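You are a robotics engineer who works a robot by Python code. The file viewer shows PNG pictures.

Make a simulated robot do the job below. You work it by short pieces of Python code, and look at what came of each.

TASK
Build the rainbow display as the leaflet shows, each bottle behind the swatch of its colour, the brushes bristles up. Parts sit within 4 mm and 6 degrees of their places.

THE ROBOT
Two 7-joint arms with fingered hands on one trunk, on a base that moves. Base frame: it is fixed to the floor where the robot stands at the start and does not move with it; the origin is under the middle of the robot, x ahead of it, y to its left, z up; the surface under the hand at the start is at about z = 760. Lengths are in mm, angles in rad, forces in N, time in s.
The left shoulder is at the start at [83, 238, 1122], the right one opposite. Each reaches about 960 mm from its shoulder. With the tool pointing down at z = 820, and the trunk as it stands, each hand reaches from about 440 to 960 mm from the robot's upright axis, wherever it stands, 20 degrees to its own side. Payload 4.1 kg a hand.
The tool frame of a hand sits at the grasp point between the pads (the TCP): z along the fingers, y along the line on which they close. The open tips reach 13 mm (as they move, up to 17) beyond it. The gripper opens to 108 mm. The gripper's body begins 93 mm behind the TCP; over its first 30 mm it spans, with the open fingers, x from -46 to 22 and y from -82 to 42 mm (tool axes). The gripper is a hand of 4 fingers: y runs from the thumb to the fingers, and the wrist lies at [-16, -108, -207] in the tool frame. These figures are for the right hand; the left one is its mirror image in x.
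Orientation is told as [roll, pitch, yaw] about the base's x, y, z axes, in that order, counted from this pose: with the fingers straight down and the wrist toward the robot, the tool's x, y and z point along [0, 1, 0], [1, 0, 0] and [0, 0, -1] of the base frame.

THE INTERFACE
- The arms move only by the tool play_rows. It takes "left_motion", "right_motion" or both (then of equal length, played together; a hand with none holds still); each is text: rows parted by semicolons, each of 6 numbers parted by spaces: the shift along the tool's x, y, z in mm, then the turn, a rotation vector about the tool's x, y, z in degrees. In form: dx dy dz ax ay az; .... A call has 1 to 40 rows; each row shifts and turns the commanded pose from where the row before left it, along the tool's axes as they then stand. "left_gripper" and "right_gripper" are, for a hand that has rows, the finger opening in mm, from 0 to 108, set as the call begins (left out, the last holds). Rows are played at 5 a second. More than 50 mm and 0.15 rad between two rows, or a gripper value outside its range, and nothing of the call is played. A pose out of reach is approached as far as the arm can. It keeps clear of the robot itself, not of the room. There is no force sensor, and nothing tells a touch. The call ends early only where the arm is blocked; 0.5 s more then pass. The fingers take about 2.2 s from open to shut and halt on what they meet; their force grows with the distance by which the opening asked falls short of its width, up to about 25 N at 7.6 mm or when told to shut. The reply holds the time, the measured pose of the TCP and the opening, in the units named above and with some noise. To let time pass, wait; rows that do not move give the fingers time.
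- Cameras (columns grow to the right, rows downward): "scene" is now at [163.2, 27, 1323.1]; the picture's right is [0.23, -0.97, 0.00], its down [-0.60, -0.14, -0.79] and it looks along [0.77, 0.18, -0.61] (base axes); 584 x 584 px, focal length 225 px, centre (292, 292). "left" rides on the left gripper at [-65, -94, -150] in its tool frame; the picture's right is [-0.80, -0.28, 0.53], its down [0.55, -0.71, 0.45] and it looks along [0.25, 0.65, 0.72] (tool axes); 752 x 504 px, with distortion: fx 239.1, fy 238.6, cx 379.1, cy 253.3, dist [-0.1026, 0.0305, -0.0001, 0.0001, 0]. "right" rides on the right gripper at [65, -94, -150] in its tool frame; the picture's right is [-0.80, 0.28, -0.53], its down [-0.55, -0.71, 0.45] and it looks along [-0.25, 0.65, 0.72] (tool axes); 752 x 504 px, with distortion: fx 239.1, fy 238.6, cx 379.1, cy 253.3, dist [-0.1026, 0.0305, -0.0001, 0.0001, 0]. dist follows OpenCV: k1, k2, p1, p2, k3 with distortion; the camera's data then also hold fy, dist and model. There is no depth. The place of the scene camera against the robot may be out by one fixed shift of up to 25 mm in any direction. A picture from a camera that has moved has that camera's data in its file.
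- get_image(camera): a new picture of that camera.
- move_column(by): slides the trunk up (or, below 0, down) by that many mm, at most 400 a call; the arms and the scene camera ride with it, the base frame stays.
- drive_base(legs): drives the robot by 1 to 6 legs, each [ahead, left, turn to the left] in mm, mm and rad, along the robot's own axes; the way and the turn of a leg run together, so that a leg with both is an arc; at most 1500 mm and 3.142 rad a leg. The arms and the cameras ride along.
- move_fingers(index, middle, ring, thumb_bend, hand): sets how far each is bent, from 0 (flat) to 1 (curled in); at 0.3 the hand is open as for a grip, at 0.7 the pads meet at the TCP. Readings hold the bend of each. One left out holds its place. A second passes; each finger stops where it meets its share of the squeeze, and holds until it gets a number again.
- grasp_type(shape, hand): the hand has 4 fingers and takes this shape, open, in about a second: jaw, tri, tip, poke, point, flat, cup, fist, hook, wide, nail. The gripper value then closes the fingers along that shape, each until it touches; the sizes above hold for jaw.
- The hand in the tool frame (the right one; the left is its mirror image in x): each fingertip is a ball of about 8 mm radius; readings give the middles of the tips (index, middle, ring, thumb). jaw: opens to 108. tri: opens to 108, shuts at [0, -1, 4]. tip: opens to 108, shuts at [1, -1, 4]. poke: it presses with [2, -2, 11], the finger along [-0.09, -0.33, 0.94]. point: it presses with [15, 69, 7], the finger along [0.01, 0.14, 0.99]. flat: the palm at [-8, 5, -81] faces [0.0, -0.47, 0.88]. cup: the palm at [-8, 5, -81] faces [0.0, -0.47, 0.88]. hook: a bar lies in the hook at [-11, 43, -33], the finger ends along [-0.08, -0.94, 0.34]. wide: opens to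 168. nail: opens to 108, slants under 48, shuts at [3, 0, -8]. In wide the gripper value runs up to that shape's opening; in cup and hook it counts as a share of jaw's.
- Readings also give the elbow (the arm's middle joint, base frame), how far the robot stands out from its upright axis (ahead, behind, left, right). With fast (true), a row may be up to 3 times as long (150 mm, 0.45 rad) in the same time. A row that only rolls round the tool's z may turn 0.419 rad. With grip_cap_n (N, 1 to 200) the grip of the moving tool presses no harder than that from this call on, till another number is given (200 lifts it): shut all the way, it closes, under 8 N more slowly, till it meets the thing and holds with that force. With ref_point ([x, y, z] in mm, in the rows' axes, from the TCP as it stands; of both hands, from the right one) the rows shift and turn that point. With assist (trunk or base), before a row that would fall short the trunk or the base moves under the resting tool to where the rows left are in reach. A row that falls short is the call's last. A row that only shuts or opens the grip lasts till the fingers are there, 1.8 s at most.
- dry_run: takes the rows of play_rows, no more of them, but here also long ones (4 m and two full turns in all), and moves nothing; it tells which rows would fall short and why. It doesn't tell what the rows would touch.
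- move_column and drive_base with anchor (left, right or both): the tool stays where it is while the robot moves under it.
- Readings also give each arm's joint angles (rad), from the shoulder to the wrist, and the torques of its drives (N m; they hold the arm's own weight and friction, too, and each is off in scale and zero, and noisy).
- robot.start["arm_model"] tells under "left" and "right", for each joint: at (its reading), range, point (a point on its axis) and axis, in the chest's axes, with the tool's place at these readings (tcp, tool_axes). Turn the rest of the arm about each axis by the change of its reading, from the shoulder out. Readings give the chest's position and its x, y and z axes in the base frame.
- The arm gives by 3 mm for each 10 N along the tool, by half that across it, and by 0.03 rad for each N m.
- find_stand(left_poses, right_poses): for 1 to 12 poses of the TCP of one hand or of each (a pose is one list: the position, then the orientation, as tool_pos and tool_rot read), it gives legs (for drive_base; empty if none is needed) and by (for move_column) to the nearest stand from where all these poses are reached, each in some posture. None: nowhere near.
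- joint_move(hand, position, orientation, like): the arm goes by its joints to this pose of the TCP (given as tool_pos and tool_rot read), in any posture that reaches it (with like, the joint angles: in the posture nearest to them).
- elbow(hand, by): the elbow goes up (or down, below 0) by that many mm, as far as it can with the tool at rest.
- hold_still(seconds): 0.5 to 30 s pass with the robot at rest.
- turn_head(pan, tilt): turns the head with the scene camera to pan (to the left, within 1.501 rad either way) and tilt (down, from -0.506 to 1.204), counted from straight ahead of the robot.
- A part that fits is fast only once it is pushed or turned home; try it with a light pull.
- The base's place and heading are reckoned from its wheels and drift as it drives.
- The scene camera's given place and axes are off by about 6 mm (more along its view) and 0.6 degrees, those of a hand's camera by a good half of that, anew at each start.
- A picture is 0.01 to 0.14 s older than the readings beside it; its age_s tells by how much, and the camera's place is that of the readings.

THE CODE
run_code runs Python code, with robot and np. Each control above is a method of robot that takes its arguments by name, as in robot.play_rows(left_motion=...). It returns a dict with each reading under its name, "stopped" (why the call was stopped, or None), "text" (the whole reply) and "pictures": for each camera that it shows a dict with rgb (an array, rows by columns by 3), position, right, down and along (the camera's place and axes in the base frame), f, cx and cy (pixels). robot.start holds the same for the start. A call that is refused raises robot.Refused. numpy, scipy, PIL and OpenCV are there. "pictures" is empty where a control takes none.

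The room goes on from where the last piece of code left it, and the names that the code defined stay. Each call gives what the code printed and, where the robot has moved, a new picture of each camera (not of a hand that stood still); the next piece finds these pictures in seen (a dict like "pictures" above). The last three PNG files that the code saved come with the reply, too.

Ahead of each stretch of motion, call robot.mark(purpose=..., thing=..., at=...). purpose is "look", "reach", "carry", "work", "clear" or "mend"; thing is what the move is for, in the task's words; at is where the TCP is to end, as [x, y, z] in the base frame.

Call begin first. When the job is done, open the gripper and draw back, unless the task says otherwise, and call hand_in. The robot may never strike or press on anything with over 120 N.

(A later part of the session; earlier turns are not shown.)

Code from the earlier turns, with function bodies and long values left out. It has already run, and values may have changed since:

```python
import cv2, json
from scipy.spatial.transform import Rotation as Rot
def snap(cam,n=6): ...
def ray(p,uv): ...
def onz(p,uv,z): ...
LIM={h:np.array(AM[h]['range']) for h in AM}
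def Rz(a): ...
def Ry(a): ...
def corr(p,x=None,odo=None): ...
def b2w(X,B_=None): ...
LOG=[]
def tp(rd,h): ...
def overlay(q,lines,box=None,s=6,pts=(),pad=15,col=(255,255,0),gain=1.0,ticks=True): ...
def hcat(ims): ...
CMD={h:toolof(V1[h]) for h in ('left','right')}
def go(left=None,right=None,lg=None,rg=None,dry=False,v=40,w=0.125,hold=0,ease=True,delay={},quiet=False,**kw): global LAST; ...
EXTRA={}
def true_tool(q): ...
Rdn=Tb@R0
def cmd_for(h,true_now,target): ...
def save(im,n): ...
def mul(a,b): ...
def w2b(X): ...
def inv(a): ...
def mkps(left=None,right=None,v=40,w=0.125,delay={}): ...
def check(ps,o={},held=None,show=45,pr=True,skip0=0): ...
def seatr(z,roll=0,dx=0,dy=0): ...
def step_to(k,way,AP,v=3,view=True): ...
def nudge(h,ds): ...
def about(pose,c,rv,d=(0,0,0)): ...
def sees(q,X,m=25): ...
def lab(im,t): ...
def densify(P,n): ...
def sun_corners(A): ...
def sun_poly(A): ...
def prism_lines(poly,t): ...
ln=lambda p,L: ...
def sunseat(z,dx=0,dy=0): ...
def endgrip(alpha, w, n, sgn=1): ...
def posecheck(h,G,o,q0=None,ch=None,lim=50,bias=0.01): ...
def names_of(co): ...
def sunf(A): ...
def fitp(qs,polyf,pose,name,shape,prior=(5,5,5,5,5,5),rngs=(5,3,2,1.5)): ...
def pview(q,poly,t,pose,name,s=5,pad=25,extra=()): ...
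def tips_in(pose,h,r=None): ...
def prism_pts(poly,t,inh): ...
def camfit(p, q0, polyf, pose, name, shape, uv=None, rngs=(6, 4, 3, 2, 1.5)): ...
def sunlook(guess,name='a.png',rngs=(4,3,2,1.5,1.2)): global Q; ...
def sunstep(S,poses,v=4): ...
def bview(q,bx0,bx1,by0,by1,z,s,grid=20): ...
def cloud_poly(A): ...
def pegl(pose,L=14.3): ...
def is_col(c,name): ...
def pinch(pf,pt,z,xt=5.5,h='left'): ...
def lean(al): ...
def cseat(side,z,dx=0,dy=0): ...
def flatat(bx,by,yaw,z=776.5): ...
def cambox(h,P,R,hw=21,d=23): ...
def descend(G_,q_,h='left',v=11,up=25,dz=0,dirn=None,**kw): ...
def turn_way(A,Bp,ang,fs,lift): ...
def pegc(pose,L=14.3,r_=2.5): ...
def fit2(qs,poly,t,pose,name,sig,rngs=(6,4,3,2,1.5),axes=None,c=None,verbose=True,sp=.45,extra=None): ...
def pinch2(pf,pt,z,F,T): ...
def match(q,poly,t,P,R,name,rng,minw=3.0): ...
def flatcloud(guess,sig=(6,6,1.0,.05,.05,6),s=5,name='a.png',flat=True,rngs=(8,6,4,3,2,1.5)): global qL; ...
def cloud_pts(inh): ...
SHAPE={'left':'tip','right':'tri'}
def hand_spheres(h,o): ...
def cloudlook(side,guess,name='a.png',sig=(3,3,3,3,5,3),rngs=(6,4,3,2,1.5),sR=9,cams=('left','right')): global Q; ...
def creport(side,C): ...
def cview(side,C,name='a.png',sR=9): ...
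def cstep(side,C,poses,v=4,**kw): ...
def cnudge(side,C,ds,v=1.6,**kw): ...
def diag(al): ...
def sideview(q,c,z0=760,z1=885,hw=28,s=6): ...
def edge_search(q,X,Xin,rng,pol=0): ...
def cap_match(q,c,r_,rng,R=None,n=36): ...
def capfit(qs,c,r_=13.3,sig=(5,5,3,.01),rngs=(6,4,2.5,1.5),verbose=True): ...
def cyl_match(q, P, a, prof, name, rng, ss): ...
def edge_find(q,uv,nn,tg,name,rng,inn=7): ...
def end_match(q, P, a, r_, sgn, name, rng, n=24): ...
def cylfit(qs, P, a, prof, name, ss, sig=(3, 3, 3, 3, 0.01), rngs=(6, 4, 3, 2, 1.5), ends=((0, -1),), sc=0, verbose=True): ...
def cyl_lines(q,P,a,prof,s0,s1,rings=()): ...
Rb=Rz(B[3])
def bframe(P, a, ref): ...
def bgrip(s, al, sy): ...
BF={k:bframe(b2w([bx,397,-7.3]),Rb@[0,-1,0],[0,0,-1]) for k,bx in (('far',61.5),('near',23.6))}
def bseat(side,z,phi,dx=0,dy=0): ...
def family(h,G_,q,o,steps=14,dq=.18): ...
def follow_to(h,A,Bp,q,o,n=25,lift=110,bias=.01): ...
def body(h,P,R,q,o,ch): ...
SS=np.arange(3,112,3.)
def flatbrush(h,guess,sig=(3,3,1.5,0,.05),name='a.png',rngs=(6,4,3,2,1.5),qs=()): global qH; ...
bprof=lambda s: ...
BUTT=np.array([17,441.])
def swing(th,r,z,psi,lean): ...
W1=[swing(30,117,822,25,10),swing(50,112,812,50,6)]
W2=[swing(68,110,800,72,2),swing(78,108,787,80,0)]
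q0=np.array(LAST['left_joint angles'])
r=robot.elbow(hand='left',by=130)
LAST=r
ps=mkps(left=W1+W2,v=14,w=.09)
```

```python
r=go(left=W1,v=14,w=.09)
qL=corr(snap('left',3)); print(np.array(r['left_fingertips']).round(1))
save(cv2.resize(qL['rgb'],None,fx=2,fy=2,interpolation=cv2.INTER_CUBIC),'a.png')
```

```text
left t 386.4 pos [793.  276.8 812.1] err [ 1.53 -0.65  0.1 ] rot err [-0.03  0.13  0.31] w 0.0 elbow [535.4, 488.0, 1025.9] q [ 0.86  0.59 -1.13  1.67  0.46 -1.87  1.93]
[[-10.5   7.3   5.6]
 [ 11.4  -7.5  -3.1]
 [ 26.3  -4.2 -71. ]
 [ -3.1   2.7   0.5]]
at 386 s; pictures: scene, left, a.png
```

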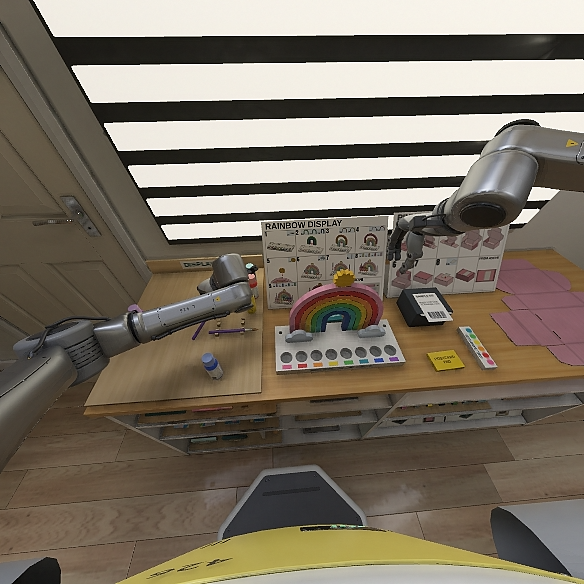

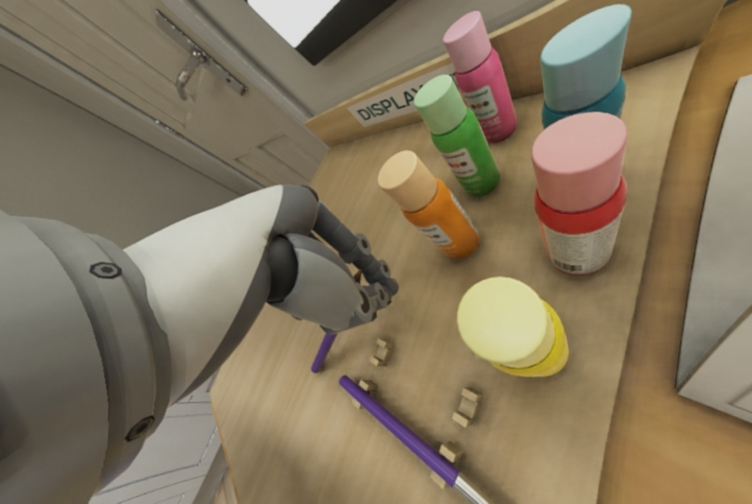

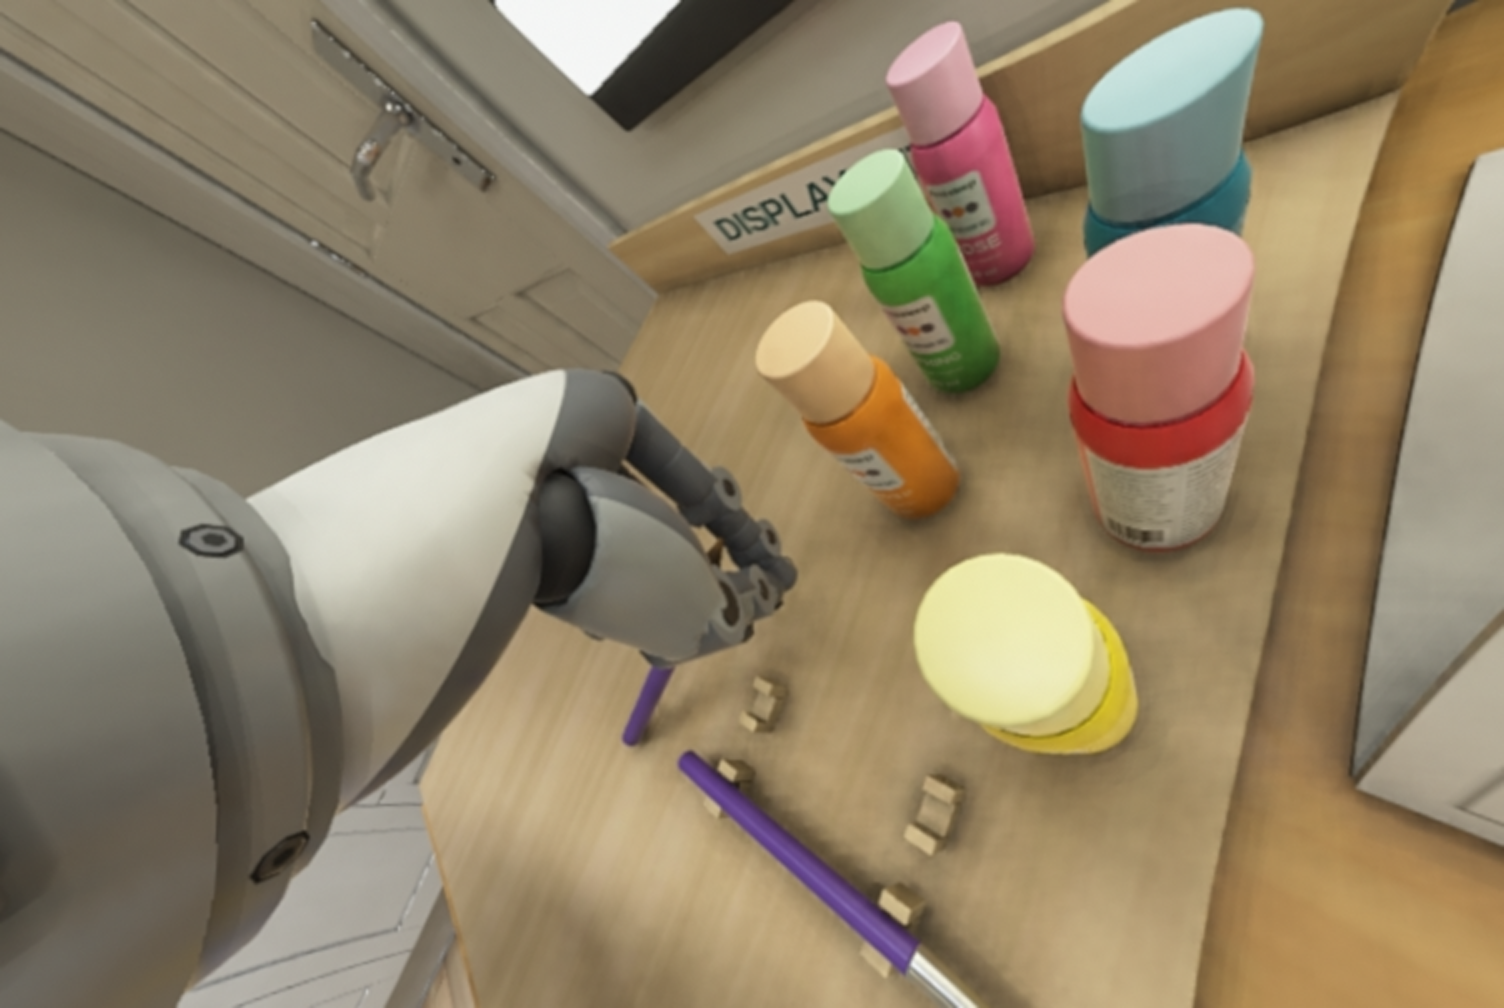

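```python
qS=corr(snap('scene',4))
Pb=onz(qL,(315,369.5),773.5); print('butt',w2b(Pb).round(1)); T=true_tool(qL)
d=ray(qL,(359.5,271.5)); 
ts=np.arange(120,260,.5); X=qL['position']+ts[:,None]*d; dd=np.linalg.norm(X-Pb,axis=1)
for L_ in (150,155,160):
    i=np.argmin(np.abs(dd-L_)+ (ts>230)*100); print(L_,dd[i].round(1),w2b(X[i]).round(1),((X[i]-T[0])@T[1]).round(1))
i=np.argmin(np.abs(dd-160)+ (ts>230)*100); a_=(X[i]-Pb)/np.linalg.norm(X[i]-Pb)
print([((Pb+s*a_-T[0])@T[1]).round().tolist() for s in (100,114,138,160)])
save(hcat([overlay(qL,cyl_lines(qL,Pb,a_,bprof,0,160,(0,114,138,160)),box=(290,240,420,390),s=6,gain=1.3),overlay(qS,cyl_lines(qS,Pb,a_,bprof,0,160,(0,114,138,160)),box=(180,280,270,360),s=8,gain=1.3)]),'a.png')
```

```text
butt [  4.4 445.5 -15.7]
150 150.1 [113.9 367.9  51.5] [ -5.3   7.6 -30. ]
155 155.0 [113.4 362.3  56.6] [ -7.9   3.  -35.3]
160 160.1 [112.9 356.8  61.6] [-10.6  -1.6 -40.6]
[[39.0, -2.0, -6.0], [27.0, -2.0, -14.0], [8.0, -2.0, -28.0], [-11.0, -2.0, -41.0]]
at 386 s; pictures: a.png
```

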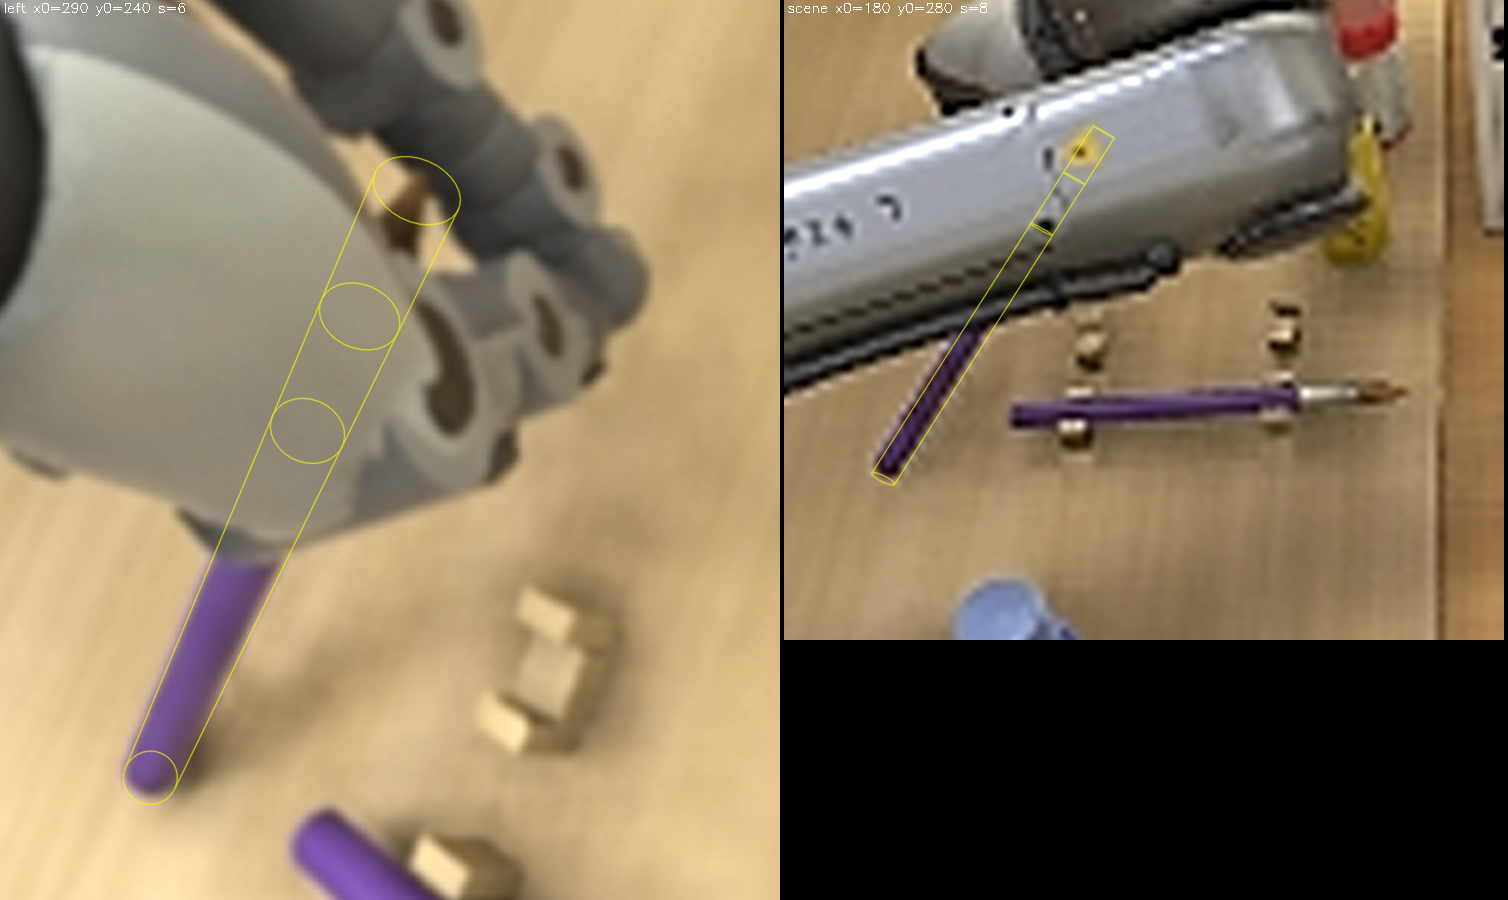

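```python
BUTT=np.array([4.4,445.5])
W2=[swing(63,126,800,62,2),swing(70,127,786.5,70,0)]
ps=mkps(left=W2,v=11,w=.09); check(ps,{'left':22},show=60)
r=go(left=W2,v=11,w=.09)
qL=corr(snap('left',3)); print(np.array(r['left_fingertips']).round(1), r['left_joint torques']); T=true_tool(qL); print(w2b(T[0]),T[0])
save(cv2.resize(qL['rgb'],None,fx=2,fy=2,interpolation=cv2.INTER_CUBIC),'a.png')
```

```text
7 clear: {'left-orange': (34, 0, 3), 'left-red': (56, 6, 24), 'left-yellow': (41, 0, 18), 'left-table': (7, 6, 0), 'left-brushN': (59, 0, 16)} {'left': (0.15, 'j', 6, 'row', 6)} {'left': [0.82, 0.55, -1.06, 1.49, 0.46, -1.86, 2.16]}
left t 388.3 pos [815.7 306.5 787. ] err [-0.41 -1.36  0.5 ] rot err [ 0.13 -0.13  0.31] w 0.0 elbow [527.1, 478.8, 1006.7] q [ 0.81  0.55 -1.06  1.51  0.44 -1.87  2.17]
[[-10.5   7.3   5.6]
 [ 11.4  -7.5  -3.1]
 [ 26.3  -4.2 -71. ]
 [ -3.1   2.7   0.5]] [22.37, 5.84, 7.99, 4.03, -1.49, -0.39, -0.02]
[123.7  401.52  -2.54] [816.01 307.32 786.66]
at 388 s; pictures: scene, left, a.png
```

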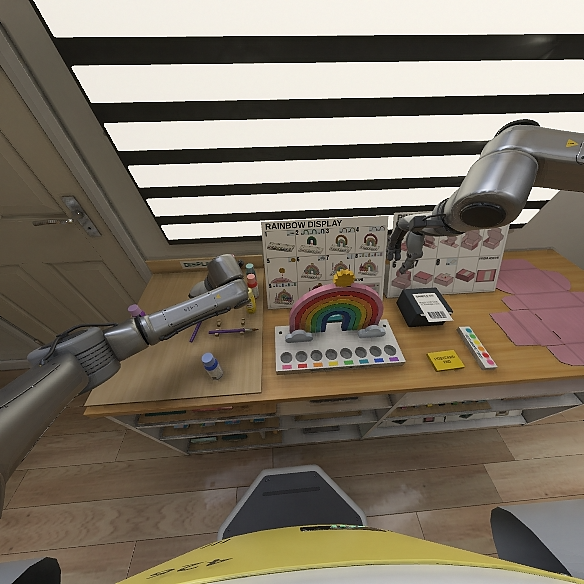

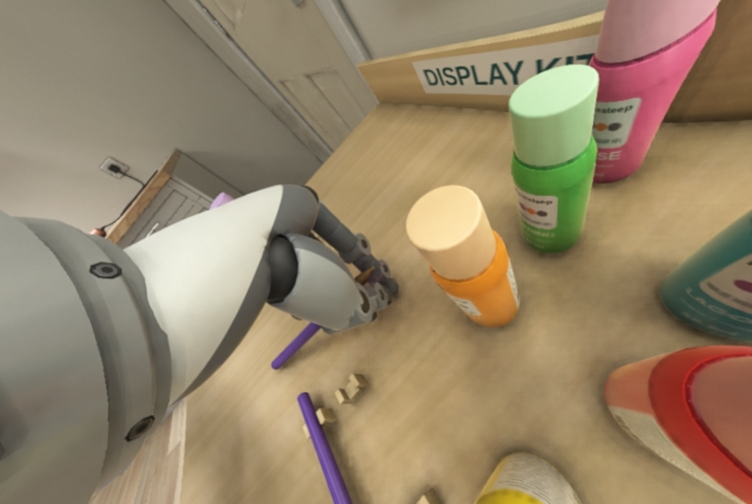

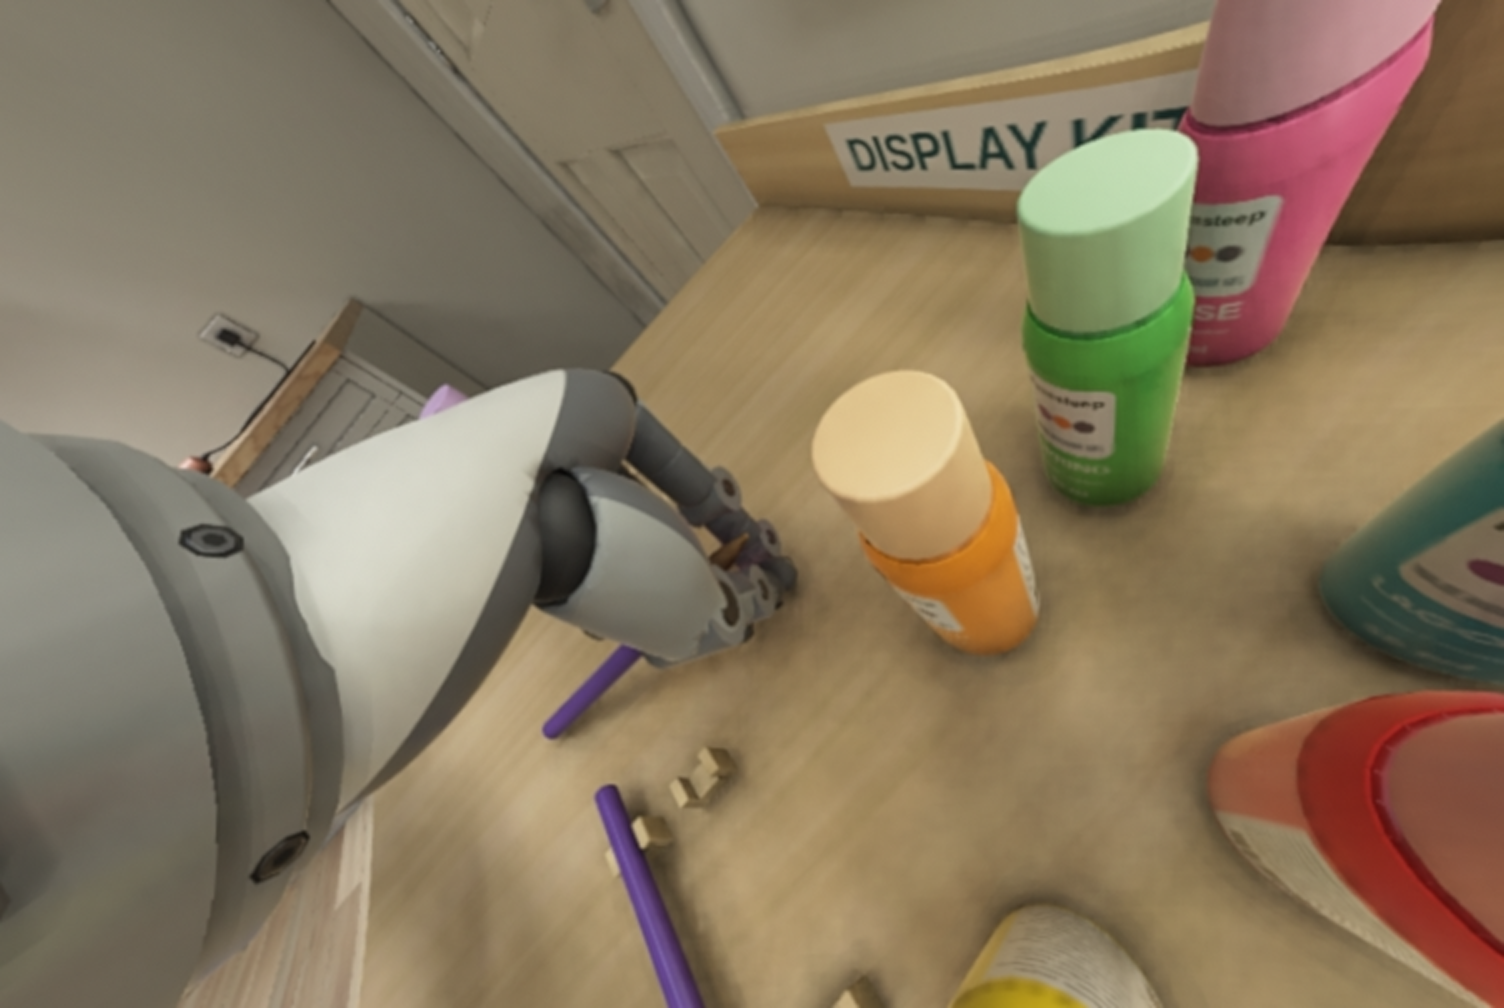

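```python
r=go(left=[],lg=20,hold=6)
qL=corr(snap('left',3)); print(np.array(r['left_fingertips']).round(1), r['left_joint torques']); T=true_tool(qL); print(w2b(T[0]),T[0])
qS=corr(snap('scene',4))
save(hcat([overlay(qL,[np.array([T[0],T[0]+.1])],box=(240,220,450,400),s=5,gain=1.3),overlay(qS,[np.array([T[0],T[0]+.1])],box=(180,290,250,360),s=7,gain=1.3)]),'a.png')
```

```text
left t 390.5 pos [815.8 306.3 787.1] err [-0.31 -1.56  0.6 ] rot err [ 0.1  -0.18  0.14] w 19.5 elbow [530.6, 479.9, 1008.9] q [ 0.82  0.55 -1.06  1.51  0.44 -1.87  2.17]
[[-10.1  18.    5.2]
 [  9.6  17.4   3.4]
 [ 27.3  -7.  -60.1]
 [  0.1 -18.1   2.9]] [21.7, 6.58, 8.7, 4.51, -1.44, -0.42, -0.04]
[123.82 401.38  -2.41] [816.11 307.17 786.79]
at 391 s; pictures: scene, left, a.png
```

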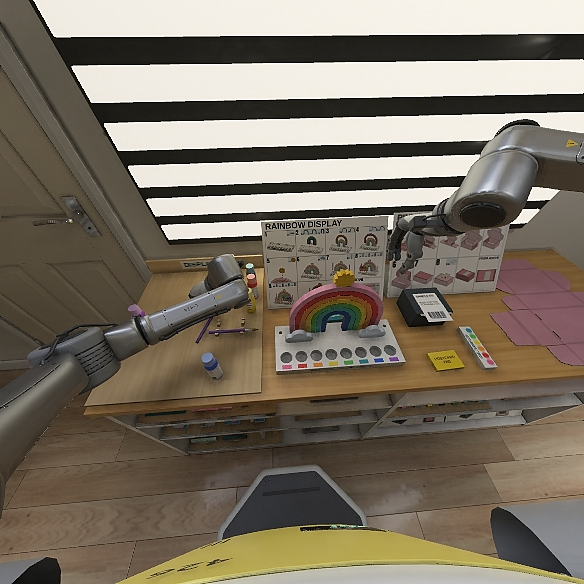

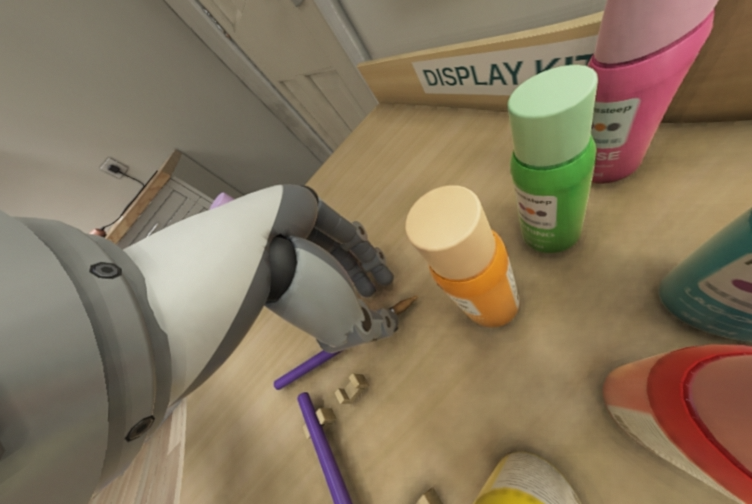

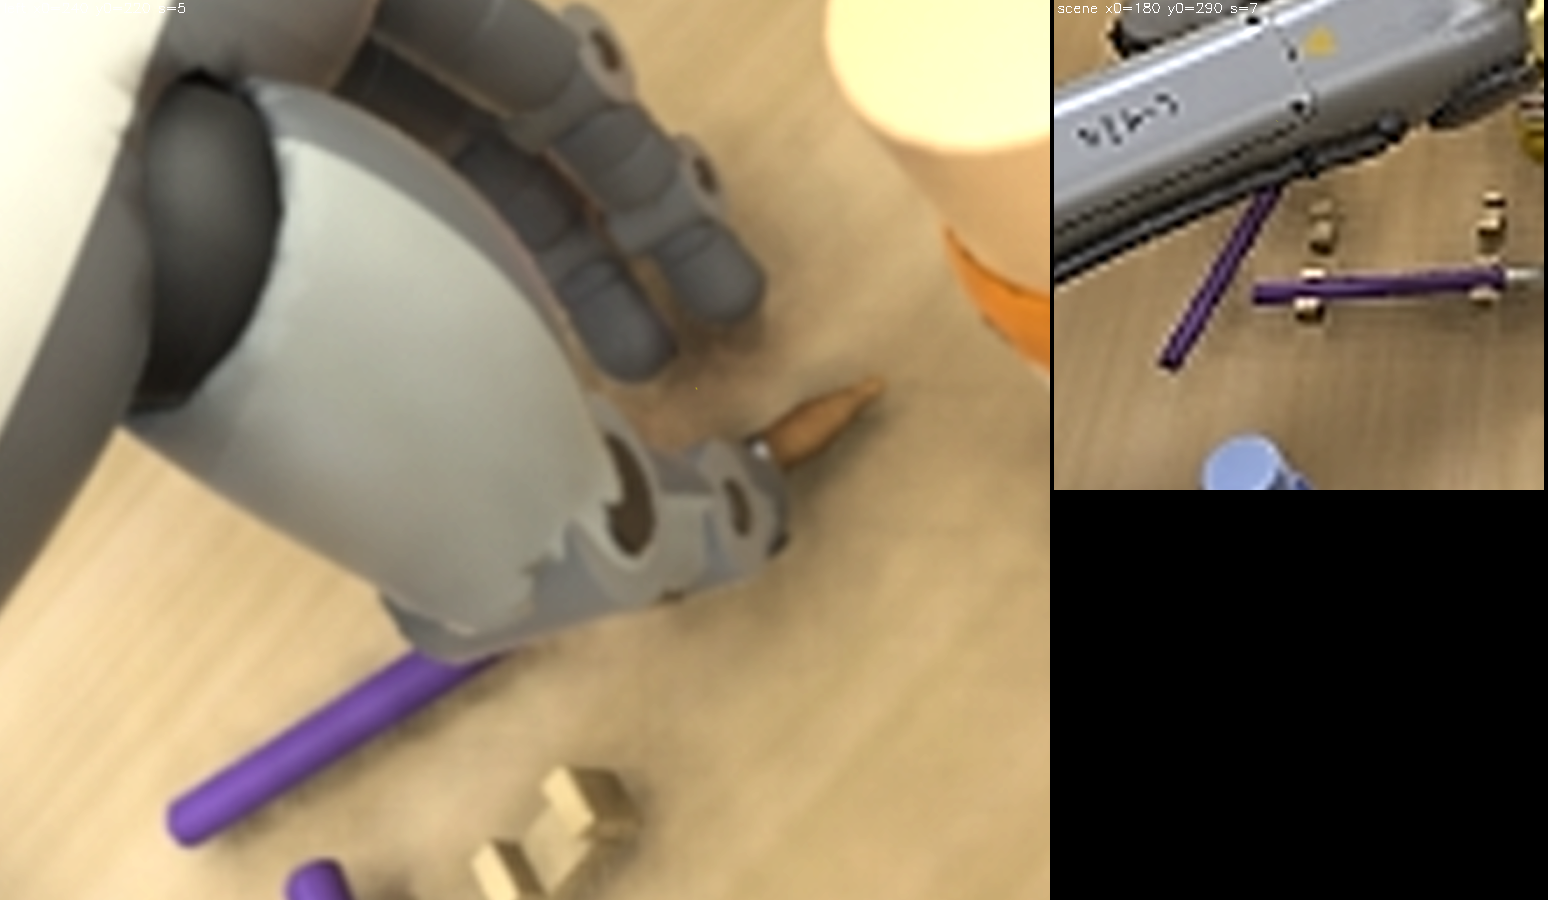

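```python
Pb=onz(qL,(276.5,385),774); Pt=onz(qL,(417,297),774.3); print(w2b(Pb).round(1),w2b(Pt).round(1),np.linalg.norm(Pt-Pb))
a0=(Pt-Pb)/np.linalg.norm(Pt-Pb)
print([((Pb+s*a0-T[0])@T[1]).round(1).tolist() for s in (0,70,100,114,138,160)])
print(np.degrees(np.arctan2((Rb.T@a0)[0],-(Rb.T@a0)[1])))
save(hcat([overlay(qL,cyl_lines(qL,Pb,a0,bprof,0,160,(0,114,138,160)),box=(260,280,430,400),s=6,gain=1.3),overlay(qS,cyl_lines(qS,Pb,a0,bprof,0,160,(0,114,138,160)),box=(180,290,250,360),s=7,gain=1.3)]),'a.png')
print(BF['near'], SS)
```

```text
[ -9.  432.4 -15.2] [143.6 384.3 -14.9] 160.0256962055862
[[135.5, -15.9, 12.5], [65.6, -13.1, 12.5], [35.6, -11.8, 12.5], [21.6, -11.3, 12.5], [-2.3, -10.3, 12.5], [-24.3, -9.4, 12.5]]
72.50101042397758
(array([716.05, 314.43, 781.9 ]), array([[ 0.  ,  0.99, -0.12],
       [ 0.  , -0.12, -0.99],
       [-1.  ,  0.  ,  0.  ]])) [  3.   6.   9.  12.  15.  18.  21.  24.  27.  30.  33.  36.  39.  42.  45.  48.  51.  54.  57.  60.  63.  66.  69.  72.  75.  78.  81.  84.  87.  90.  93.
  96.  99. 102. 105. 108. 111.]
at 391 s; pictures: a.png
```

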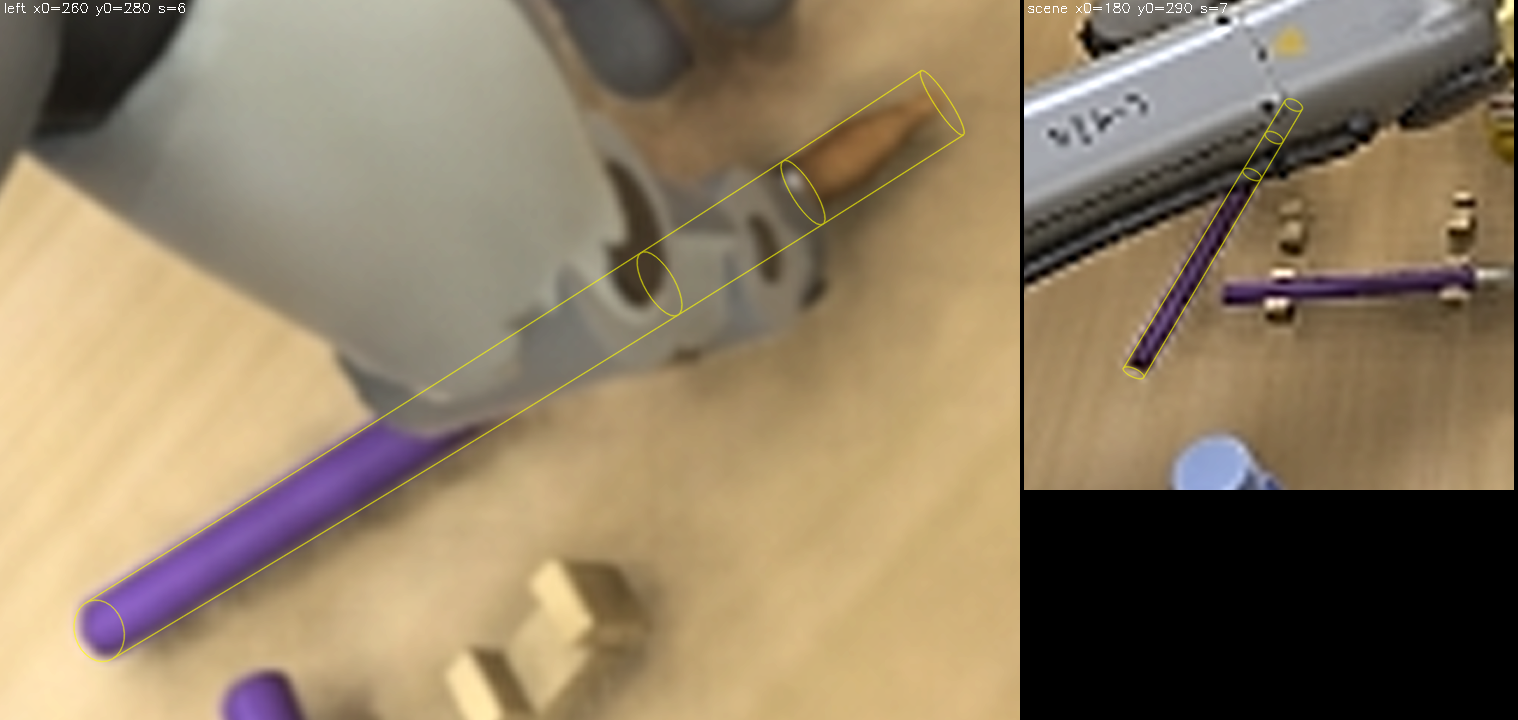

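```python
BF['far']=bframe(Pb,a0,[0,0,-1])
def ngrip(s,dz=0): # hand in the brush frame for the left hand, nail
    z=np.array([1.,0,0]); y=np.array([0,1.,0]); return np.array([0,0,s])+dz*z,np.array([np.cross(y,z),y,z]).T
Gn=mul(BF['far'],ngrip(96,-32)); print(w2b(Gn[0]).round(1),(Rb.T@Gn[1]).round(2))
Gc=cmd_for('left',T,Gn)
robot.mark(purpose='mend',thing='brush',at=[float(x) for x in Gn[0]])
way=[(CMD['left'][0]+[0,0,13],CMD['left'][1]),Gc]
check(mkps(left=way,v=20),{'left':108},show=60)
r=go(left=way,v=20)
r=robot.grasp_type(shape='nail',hand='left'); LAST=r; LOG.append(r); SHAPE['left']='nail'
print(np.array(r['left_fingertips']).round(1),r['left_width'])
qL=corr(snap('left',3)); T=true_tool(qL)
save(overlay(qL,cyl_lines(qL,Pb,a0,bprof,0,160,(0,114,138,160)),box=(260,220,500,420),s=5,gain=1.3),'a.png')
```

```text
[ 82.5 403.6  17. ] [[-0.95  0.3   0.  ]
 [ 0.3   0.95 -0.  ]
 [-0.   -0.   -1.  ]]
5 clear: {'left-orange': (37, 0, 19), 'left-yellow': (45, 0, 17), 'left-table': (14, 0, 0), 'left-brushN': (26, 4, 15)} {'left': (0.02, 'j', 6, 'row', 3)} {'left': [0.77, 0.6, -1.04, 1.69, 0.48, -1.99, 2.25]}
left t 391.9 pos [774.9 313.5 805.2] err [-0.37 -1.34 -0.69] rot err [ 0.07 -0.13  0.1 ] w 19.5 elbow [516.5, 500.0, 996.7] q [ 0.76  0.59 -1.01  1.7   0.45 -2.01  2.23]
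[[ -1.6  61.3   3. ]
 [  9.5  -4.2 -47.9]
 [ 27.3  -7.  -60.1]
 [  7.8 -61.3   2.1]] 101.5
at 395 s; pictures: scene, left, a.png
```

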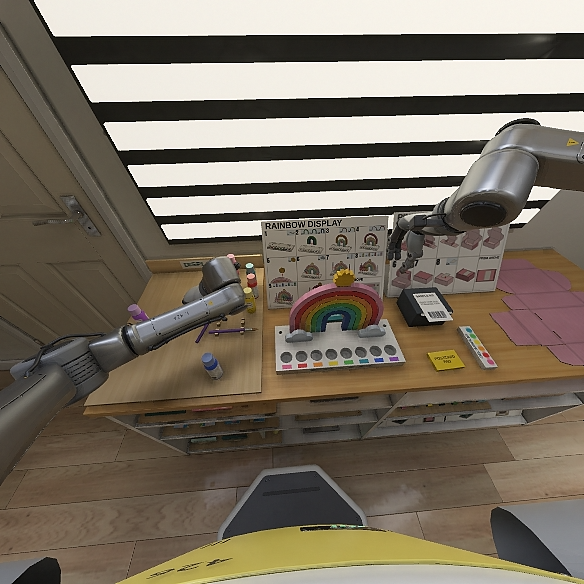

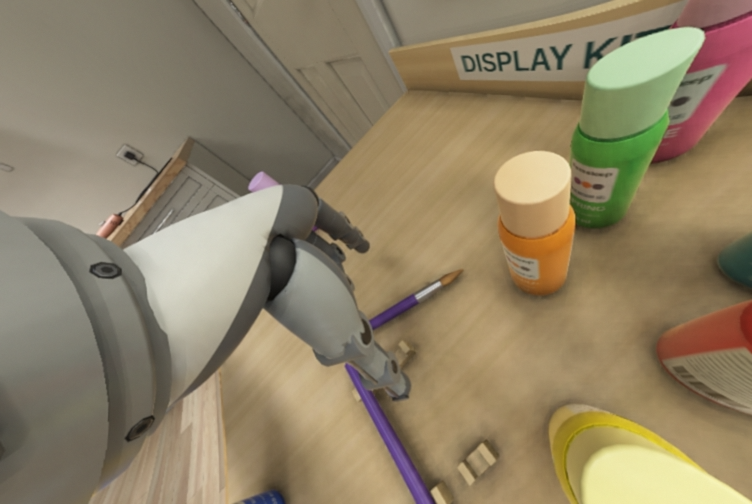

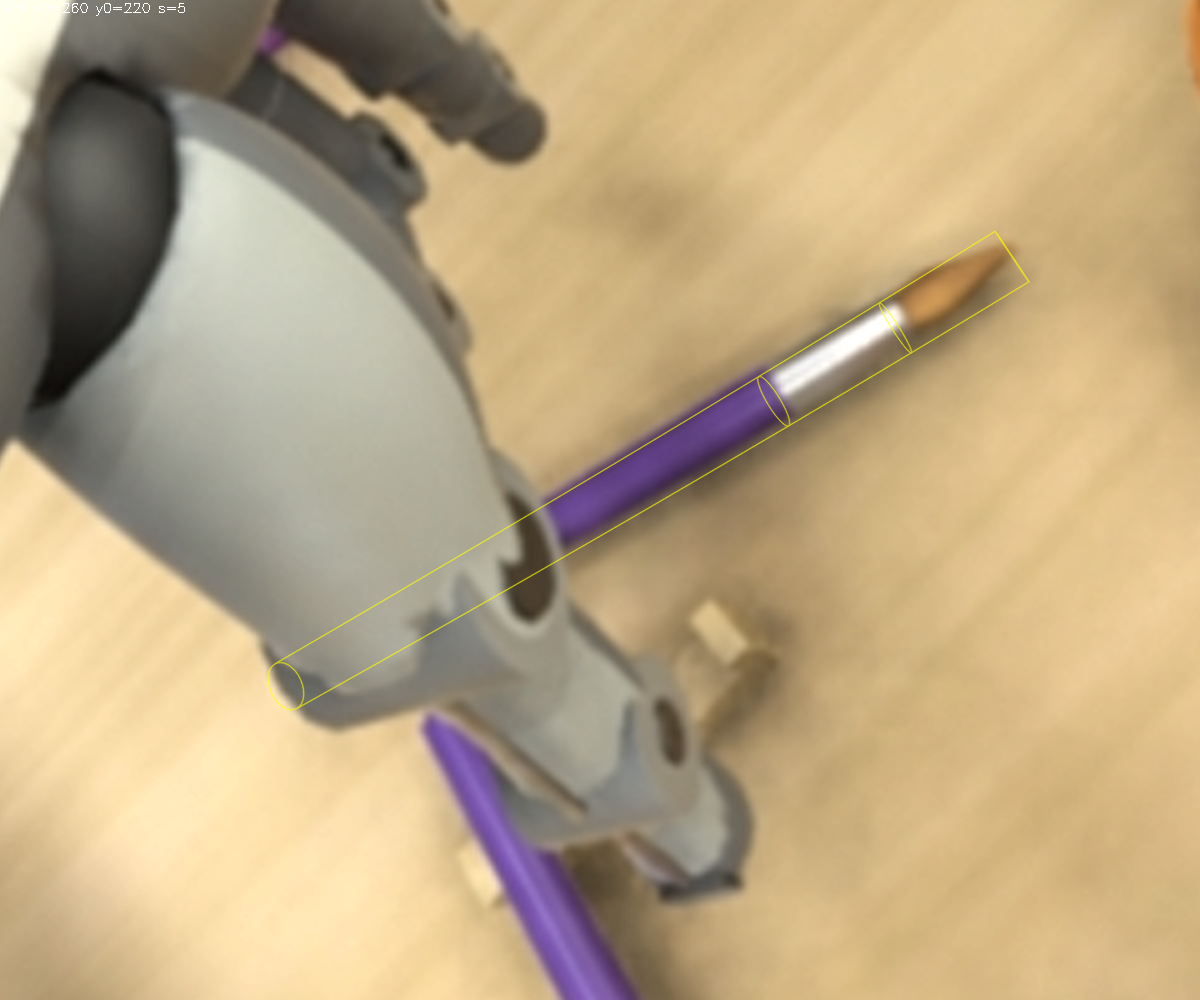

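```python
P_,a_=cylfit([qL],Pb,a0,bprof,'brush',np.arange(70,113,2.),sig=(1.,1,.5,0,.1),rngs=(3,2,1.5),sc=95)
# keep it flat on the mat
c_=P_+95*a_; d_=c_-qL['position']; c_=qL['position']+d_*(774.3-qL['position'][2])/d_[2]; print(w2b(c_),w2b(Pb+95*a0))
BF['far']=bframe(c_-95*a0,a0,[0,0,-1])
Gn=mul(BF['far'],ngrip(95,-19)); 
r=go(left=[cmd_for('left',T,Gn)],lg=20,v=1.6,hold=1)
print(np.array(r['left_fingertips']).round(1),r['left_width'],r['left_joint torques'])
qL=corr(snap('left',3)); T=true_tool(qL); print(tips_in(BF['far'],'left').round(1), ((T[0]-BF['far'][0])@BF['far'][1]).round(1))
save(overlay(qL,cyl_lines(qL,BF['far'][0],a0,bprof,0,160,(0,114,138,160)),box=(330,220,480,370),s=7,gain=1.3),'a.png')
```

```text
brush n [44] med 0.04 d [-0.4 -0.9 -0. ] [ 0.1 -0.1] dr 0.01 sd [0.89 0.44 1.  ] [0.3  0.46]
[ 81.75 404.97 -14.9 ] [ 81.55 403.87 -15.02]
left t 400.8 pos [773.8 315.8 795.8] err [0.75 0.28 1.19] rot err [0.19 0.02 0.27] w 20.7 elbow [511.0, 497.5, 992.2] q [ 0.74  0.58 -1.02  1.68  0.44 -2.    2.24]
[[ -1.8  18.   -7.3]
 [ 10.5  -4.1 -51. ]
 [ 27.3  -7.  -60.1]
 [ -0.6 -16.9  -9.6]] 20.7 [20.52, 6.9, 8.1, 4.95, -1.36, -0.37, 0.01]
[[-28.8  17.8  95.8]
 [-72.5  -4.4  83.6]
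 [-81.6  -7.3  66.8]
 [-31.1 -17.1  94.8]] [-20.6  -0.5  94.9]
at 401 s; pictures: scene, left, a.png
```

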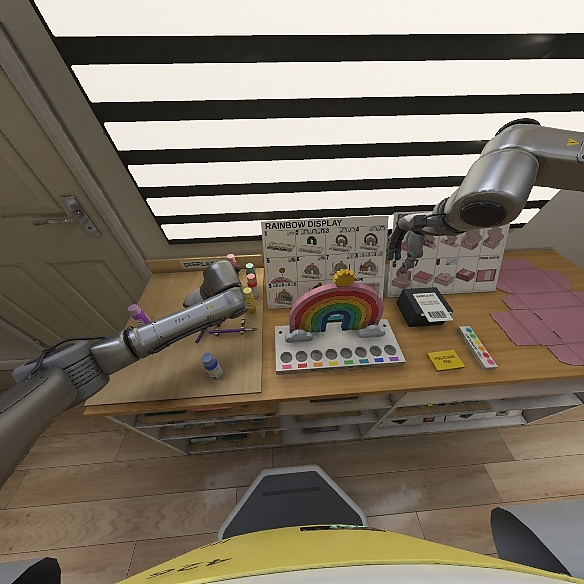

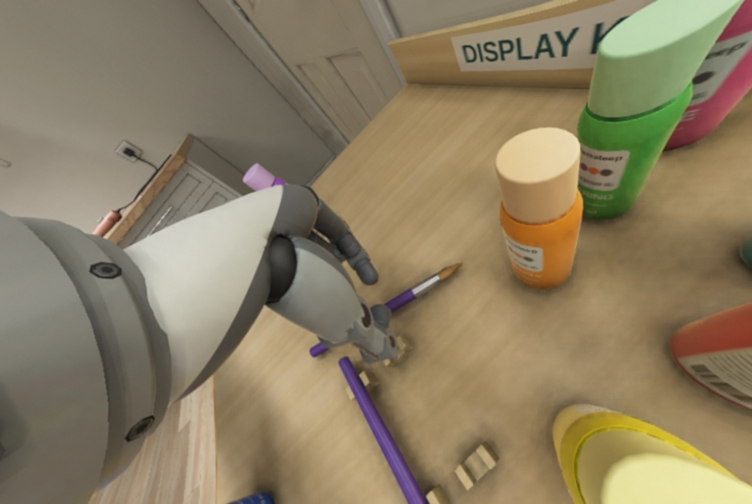

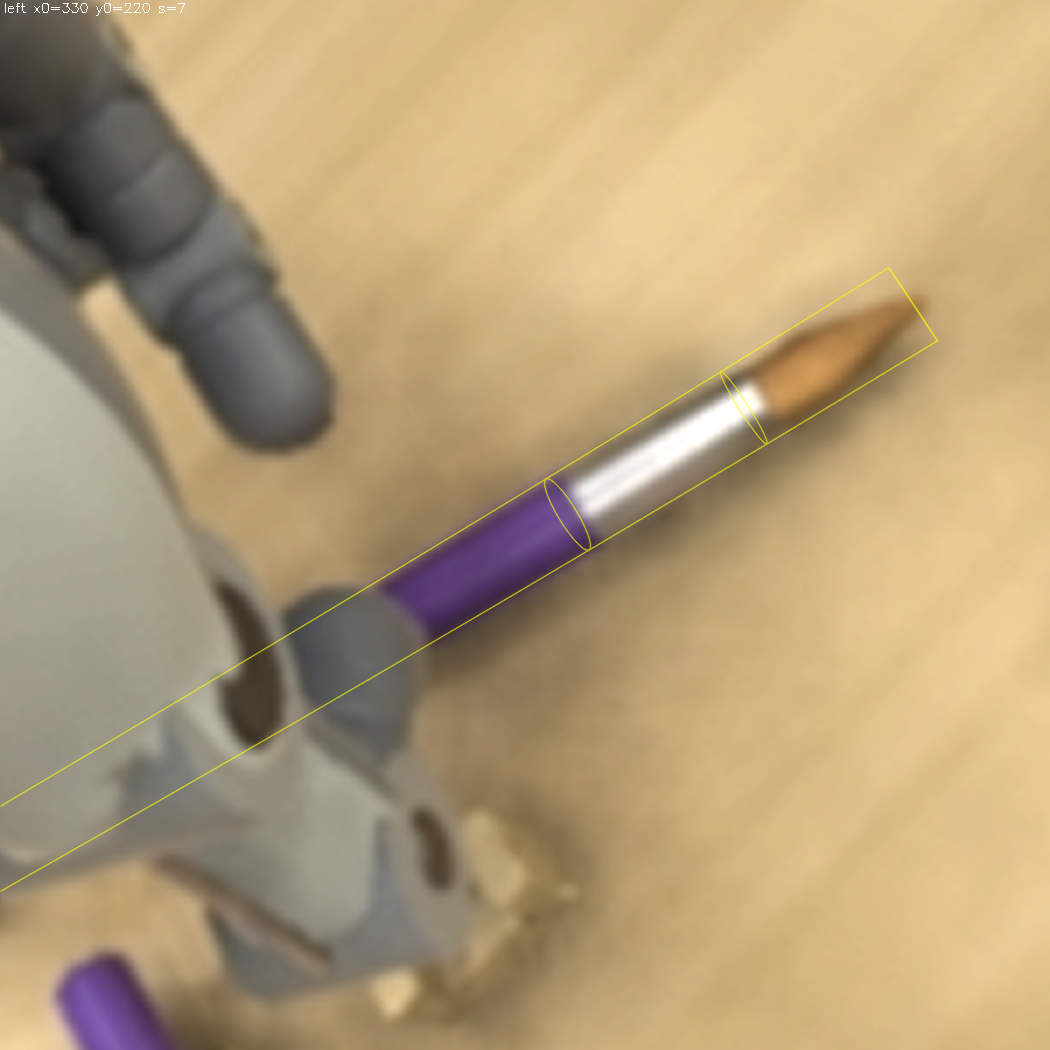

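```python
def on_tool_x(q,uv,x):
    T_=true_tool(q); o=(q['position']-T_[0])@T_[1]; d=ray(q,uv)@T_[1]; return o+d*(x-o[0])/d[0]
for nm,uv,x in [('dip joint',(392.1,341.1),-8),('corner',(396.5,353),-8),('corner2',(393,357.5),-8),('far corner',(368,362.5),10),('pip',(366,315),-10)]: print(nm,on_tool_x(qL,uv,x).round(1))
# rest corners from the earlier picture (hand at the drop point) and this one
print([k for k in EXTRA])
qA=corr(LOG[-4]['pictures']['left']) if 'left' in LOG[-4].get('pictures',{}) else None
print([ (i,LOG[i]['t'],list(LOG[i].get('pictures',{}))) for i in range(-8,0)])
```

```text
dip joint [ -8.  -44.  -21.4]
corner [ -8.  -51.3 -21. ]
corner2 [ -8.  -54.8 -27.4]
far corner [ 10.  -49.5 -23.8]
pip [-10.  -35.  -47.1]
['rail', 'sun', 'cloudR', 'cloudL', 'brushN', 'pad', 'palette', 'cloudtopL', 'cloudtopR']
[(-8, 381.9, []), (-7, 383.5, []), (-6, 386.4, []), (-5, 388.3, []), (-4, 390.5, []), (-3, 391.9, []), (-2, 392.8, []), (-1, 400.8, [])]
at 401 s; pictures: none, as the robot has not moved
```

```python
for uv in [(399,336),(404.5,344),(402,349),(386,362)]:
    for z in (781,785):
        X=onz(qL,uv,z); print(uv,z,w2b(X).round(1),((X-BF['far'][0])@BF['far'][1]).round(1))
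```

```text
(399, 336) 781 [ 71.9 377.2  -8.2] [ -6.7 -29.5  94. ]
(399, 336) 785 [ 72.9 375.1  -4.2] [-10.7 -31.1  95.6]
(404.5, 344) 781 [ 71.5 369.6  -8.2] [ -6.7 -36.8  95.9]
(404.5, 344) 785 [ 72.6 367.8  -4.2] [-10.7 -38.2  97.4]
(402, 349) 781 [ 67.8 368.3  -8.2] [ -6.7 -39.2  92.7]
(402, 349) 785 [ 68.9 366.5  -4.2] [-10.7 -40.6  94.4]
(386, 362) 781 [ 52.2 370.   -8.2] [ -6.7 -42.3  77.3]
(386, 362) 785 [ 53.7 368.1  -4.2] [-10.7 -43.6  79.4]
at 401 s; pictures: none, as the robot has not moved
```

```python
G1=mul(BF['far'],ngrip(107,-12)); G2=mul(BF['far'],ngrip(107,3.5)); print(G2[0])
robot.mark(purpose='reach',thing='brush',at=[float(x) for x in G2[0]])
r=go(left=[cmd_for('left',T,G1),cmd_for('left',T,G2)],v=8)
print(np.array(r['left_fingertips']).round(1),r['left_width'],r['left_joint torques'])
qL=corr(snap('left',3)); T=true_tool(qL); print(tips_in(BF['far'],'left').round(1), ((T[0]-BF['far'][0])@BF['far'][1]).round(1))
save(overlay(qL,cyl_lines(qL,BF['far'][0],a0,bprof,0,160,(0,114,138,160)),box=(330,220,480,370),s=7,gain=1.3),'a.png')
```

```text
[785.69 310.7  770.82]
left t 402.2 pos [784.9 310.1 772.1] err [ 0.58 -0.96  1.56] rot err [0.1  0.03 0.47] w 20.7 elbow [511.9, 488.5, 988.6] q [ 0.75  0.55 -1.04  1.58  0.42 -1.93  2.23]
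[[ -1.8  18.   -7.3]
 [ 10.5  -4.1 -51. ]
 [ 27.3  -7.  -60.1]
 [ -0.6 -16.9  -9.6]] 20.7 [19.63, 5.89, 8.14, 4.69, -1.24, -0.48, 0.02]
[[ -5.1  17.1 108.2]
 [-48.8  -5.   96. ]
 [-57.9  -8.   79.3]
 [ -7.4 -17.8 107.2]] [  2.8   0.4 105.8]
at 402 s; pictures: scene, left, a.png
```

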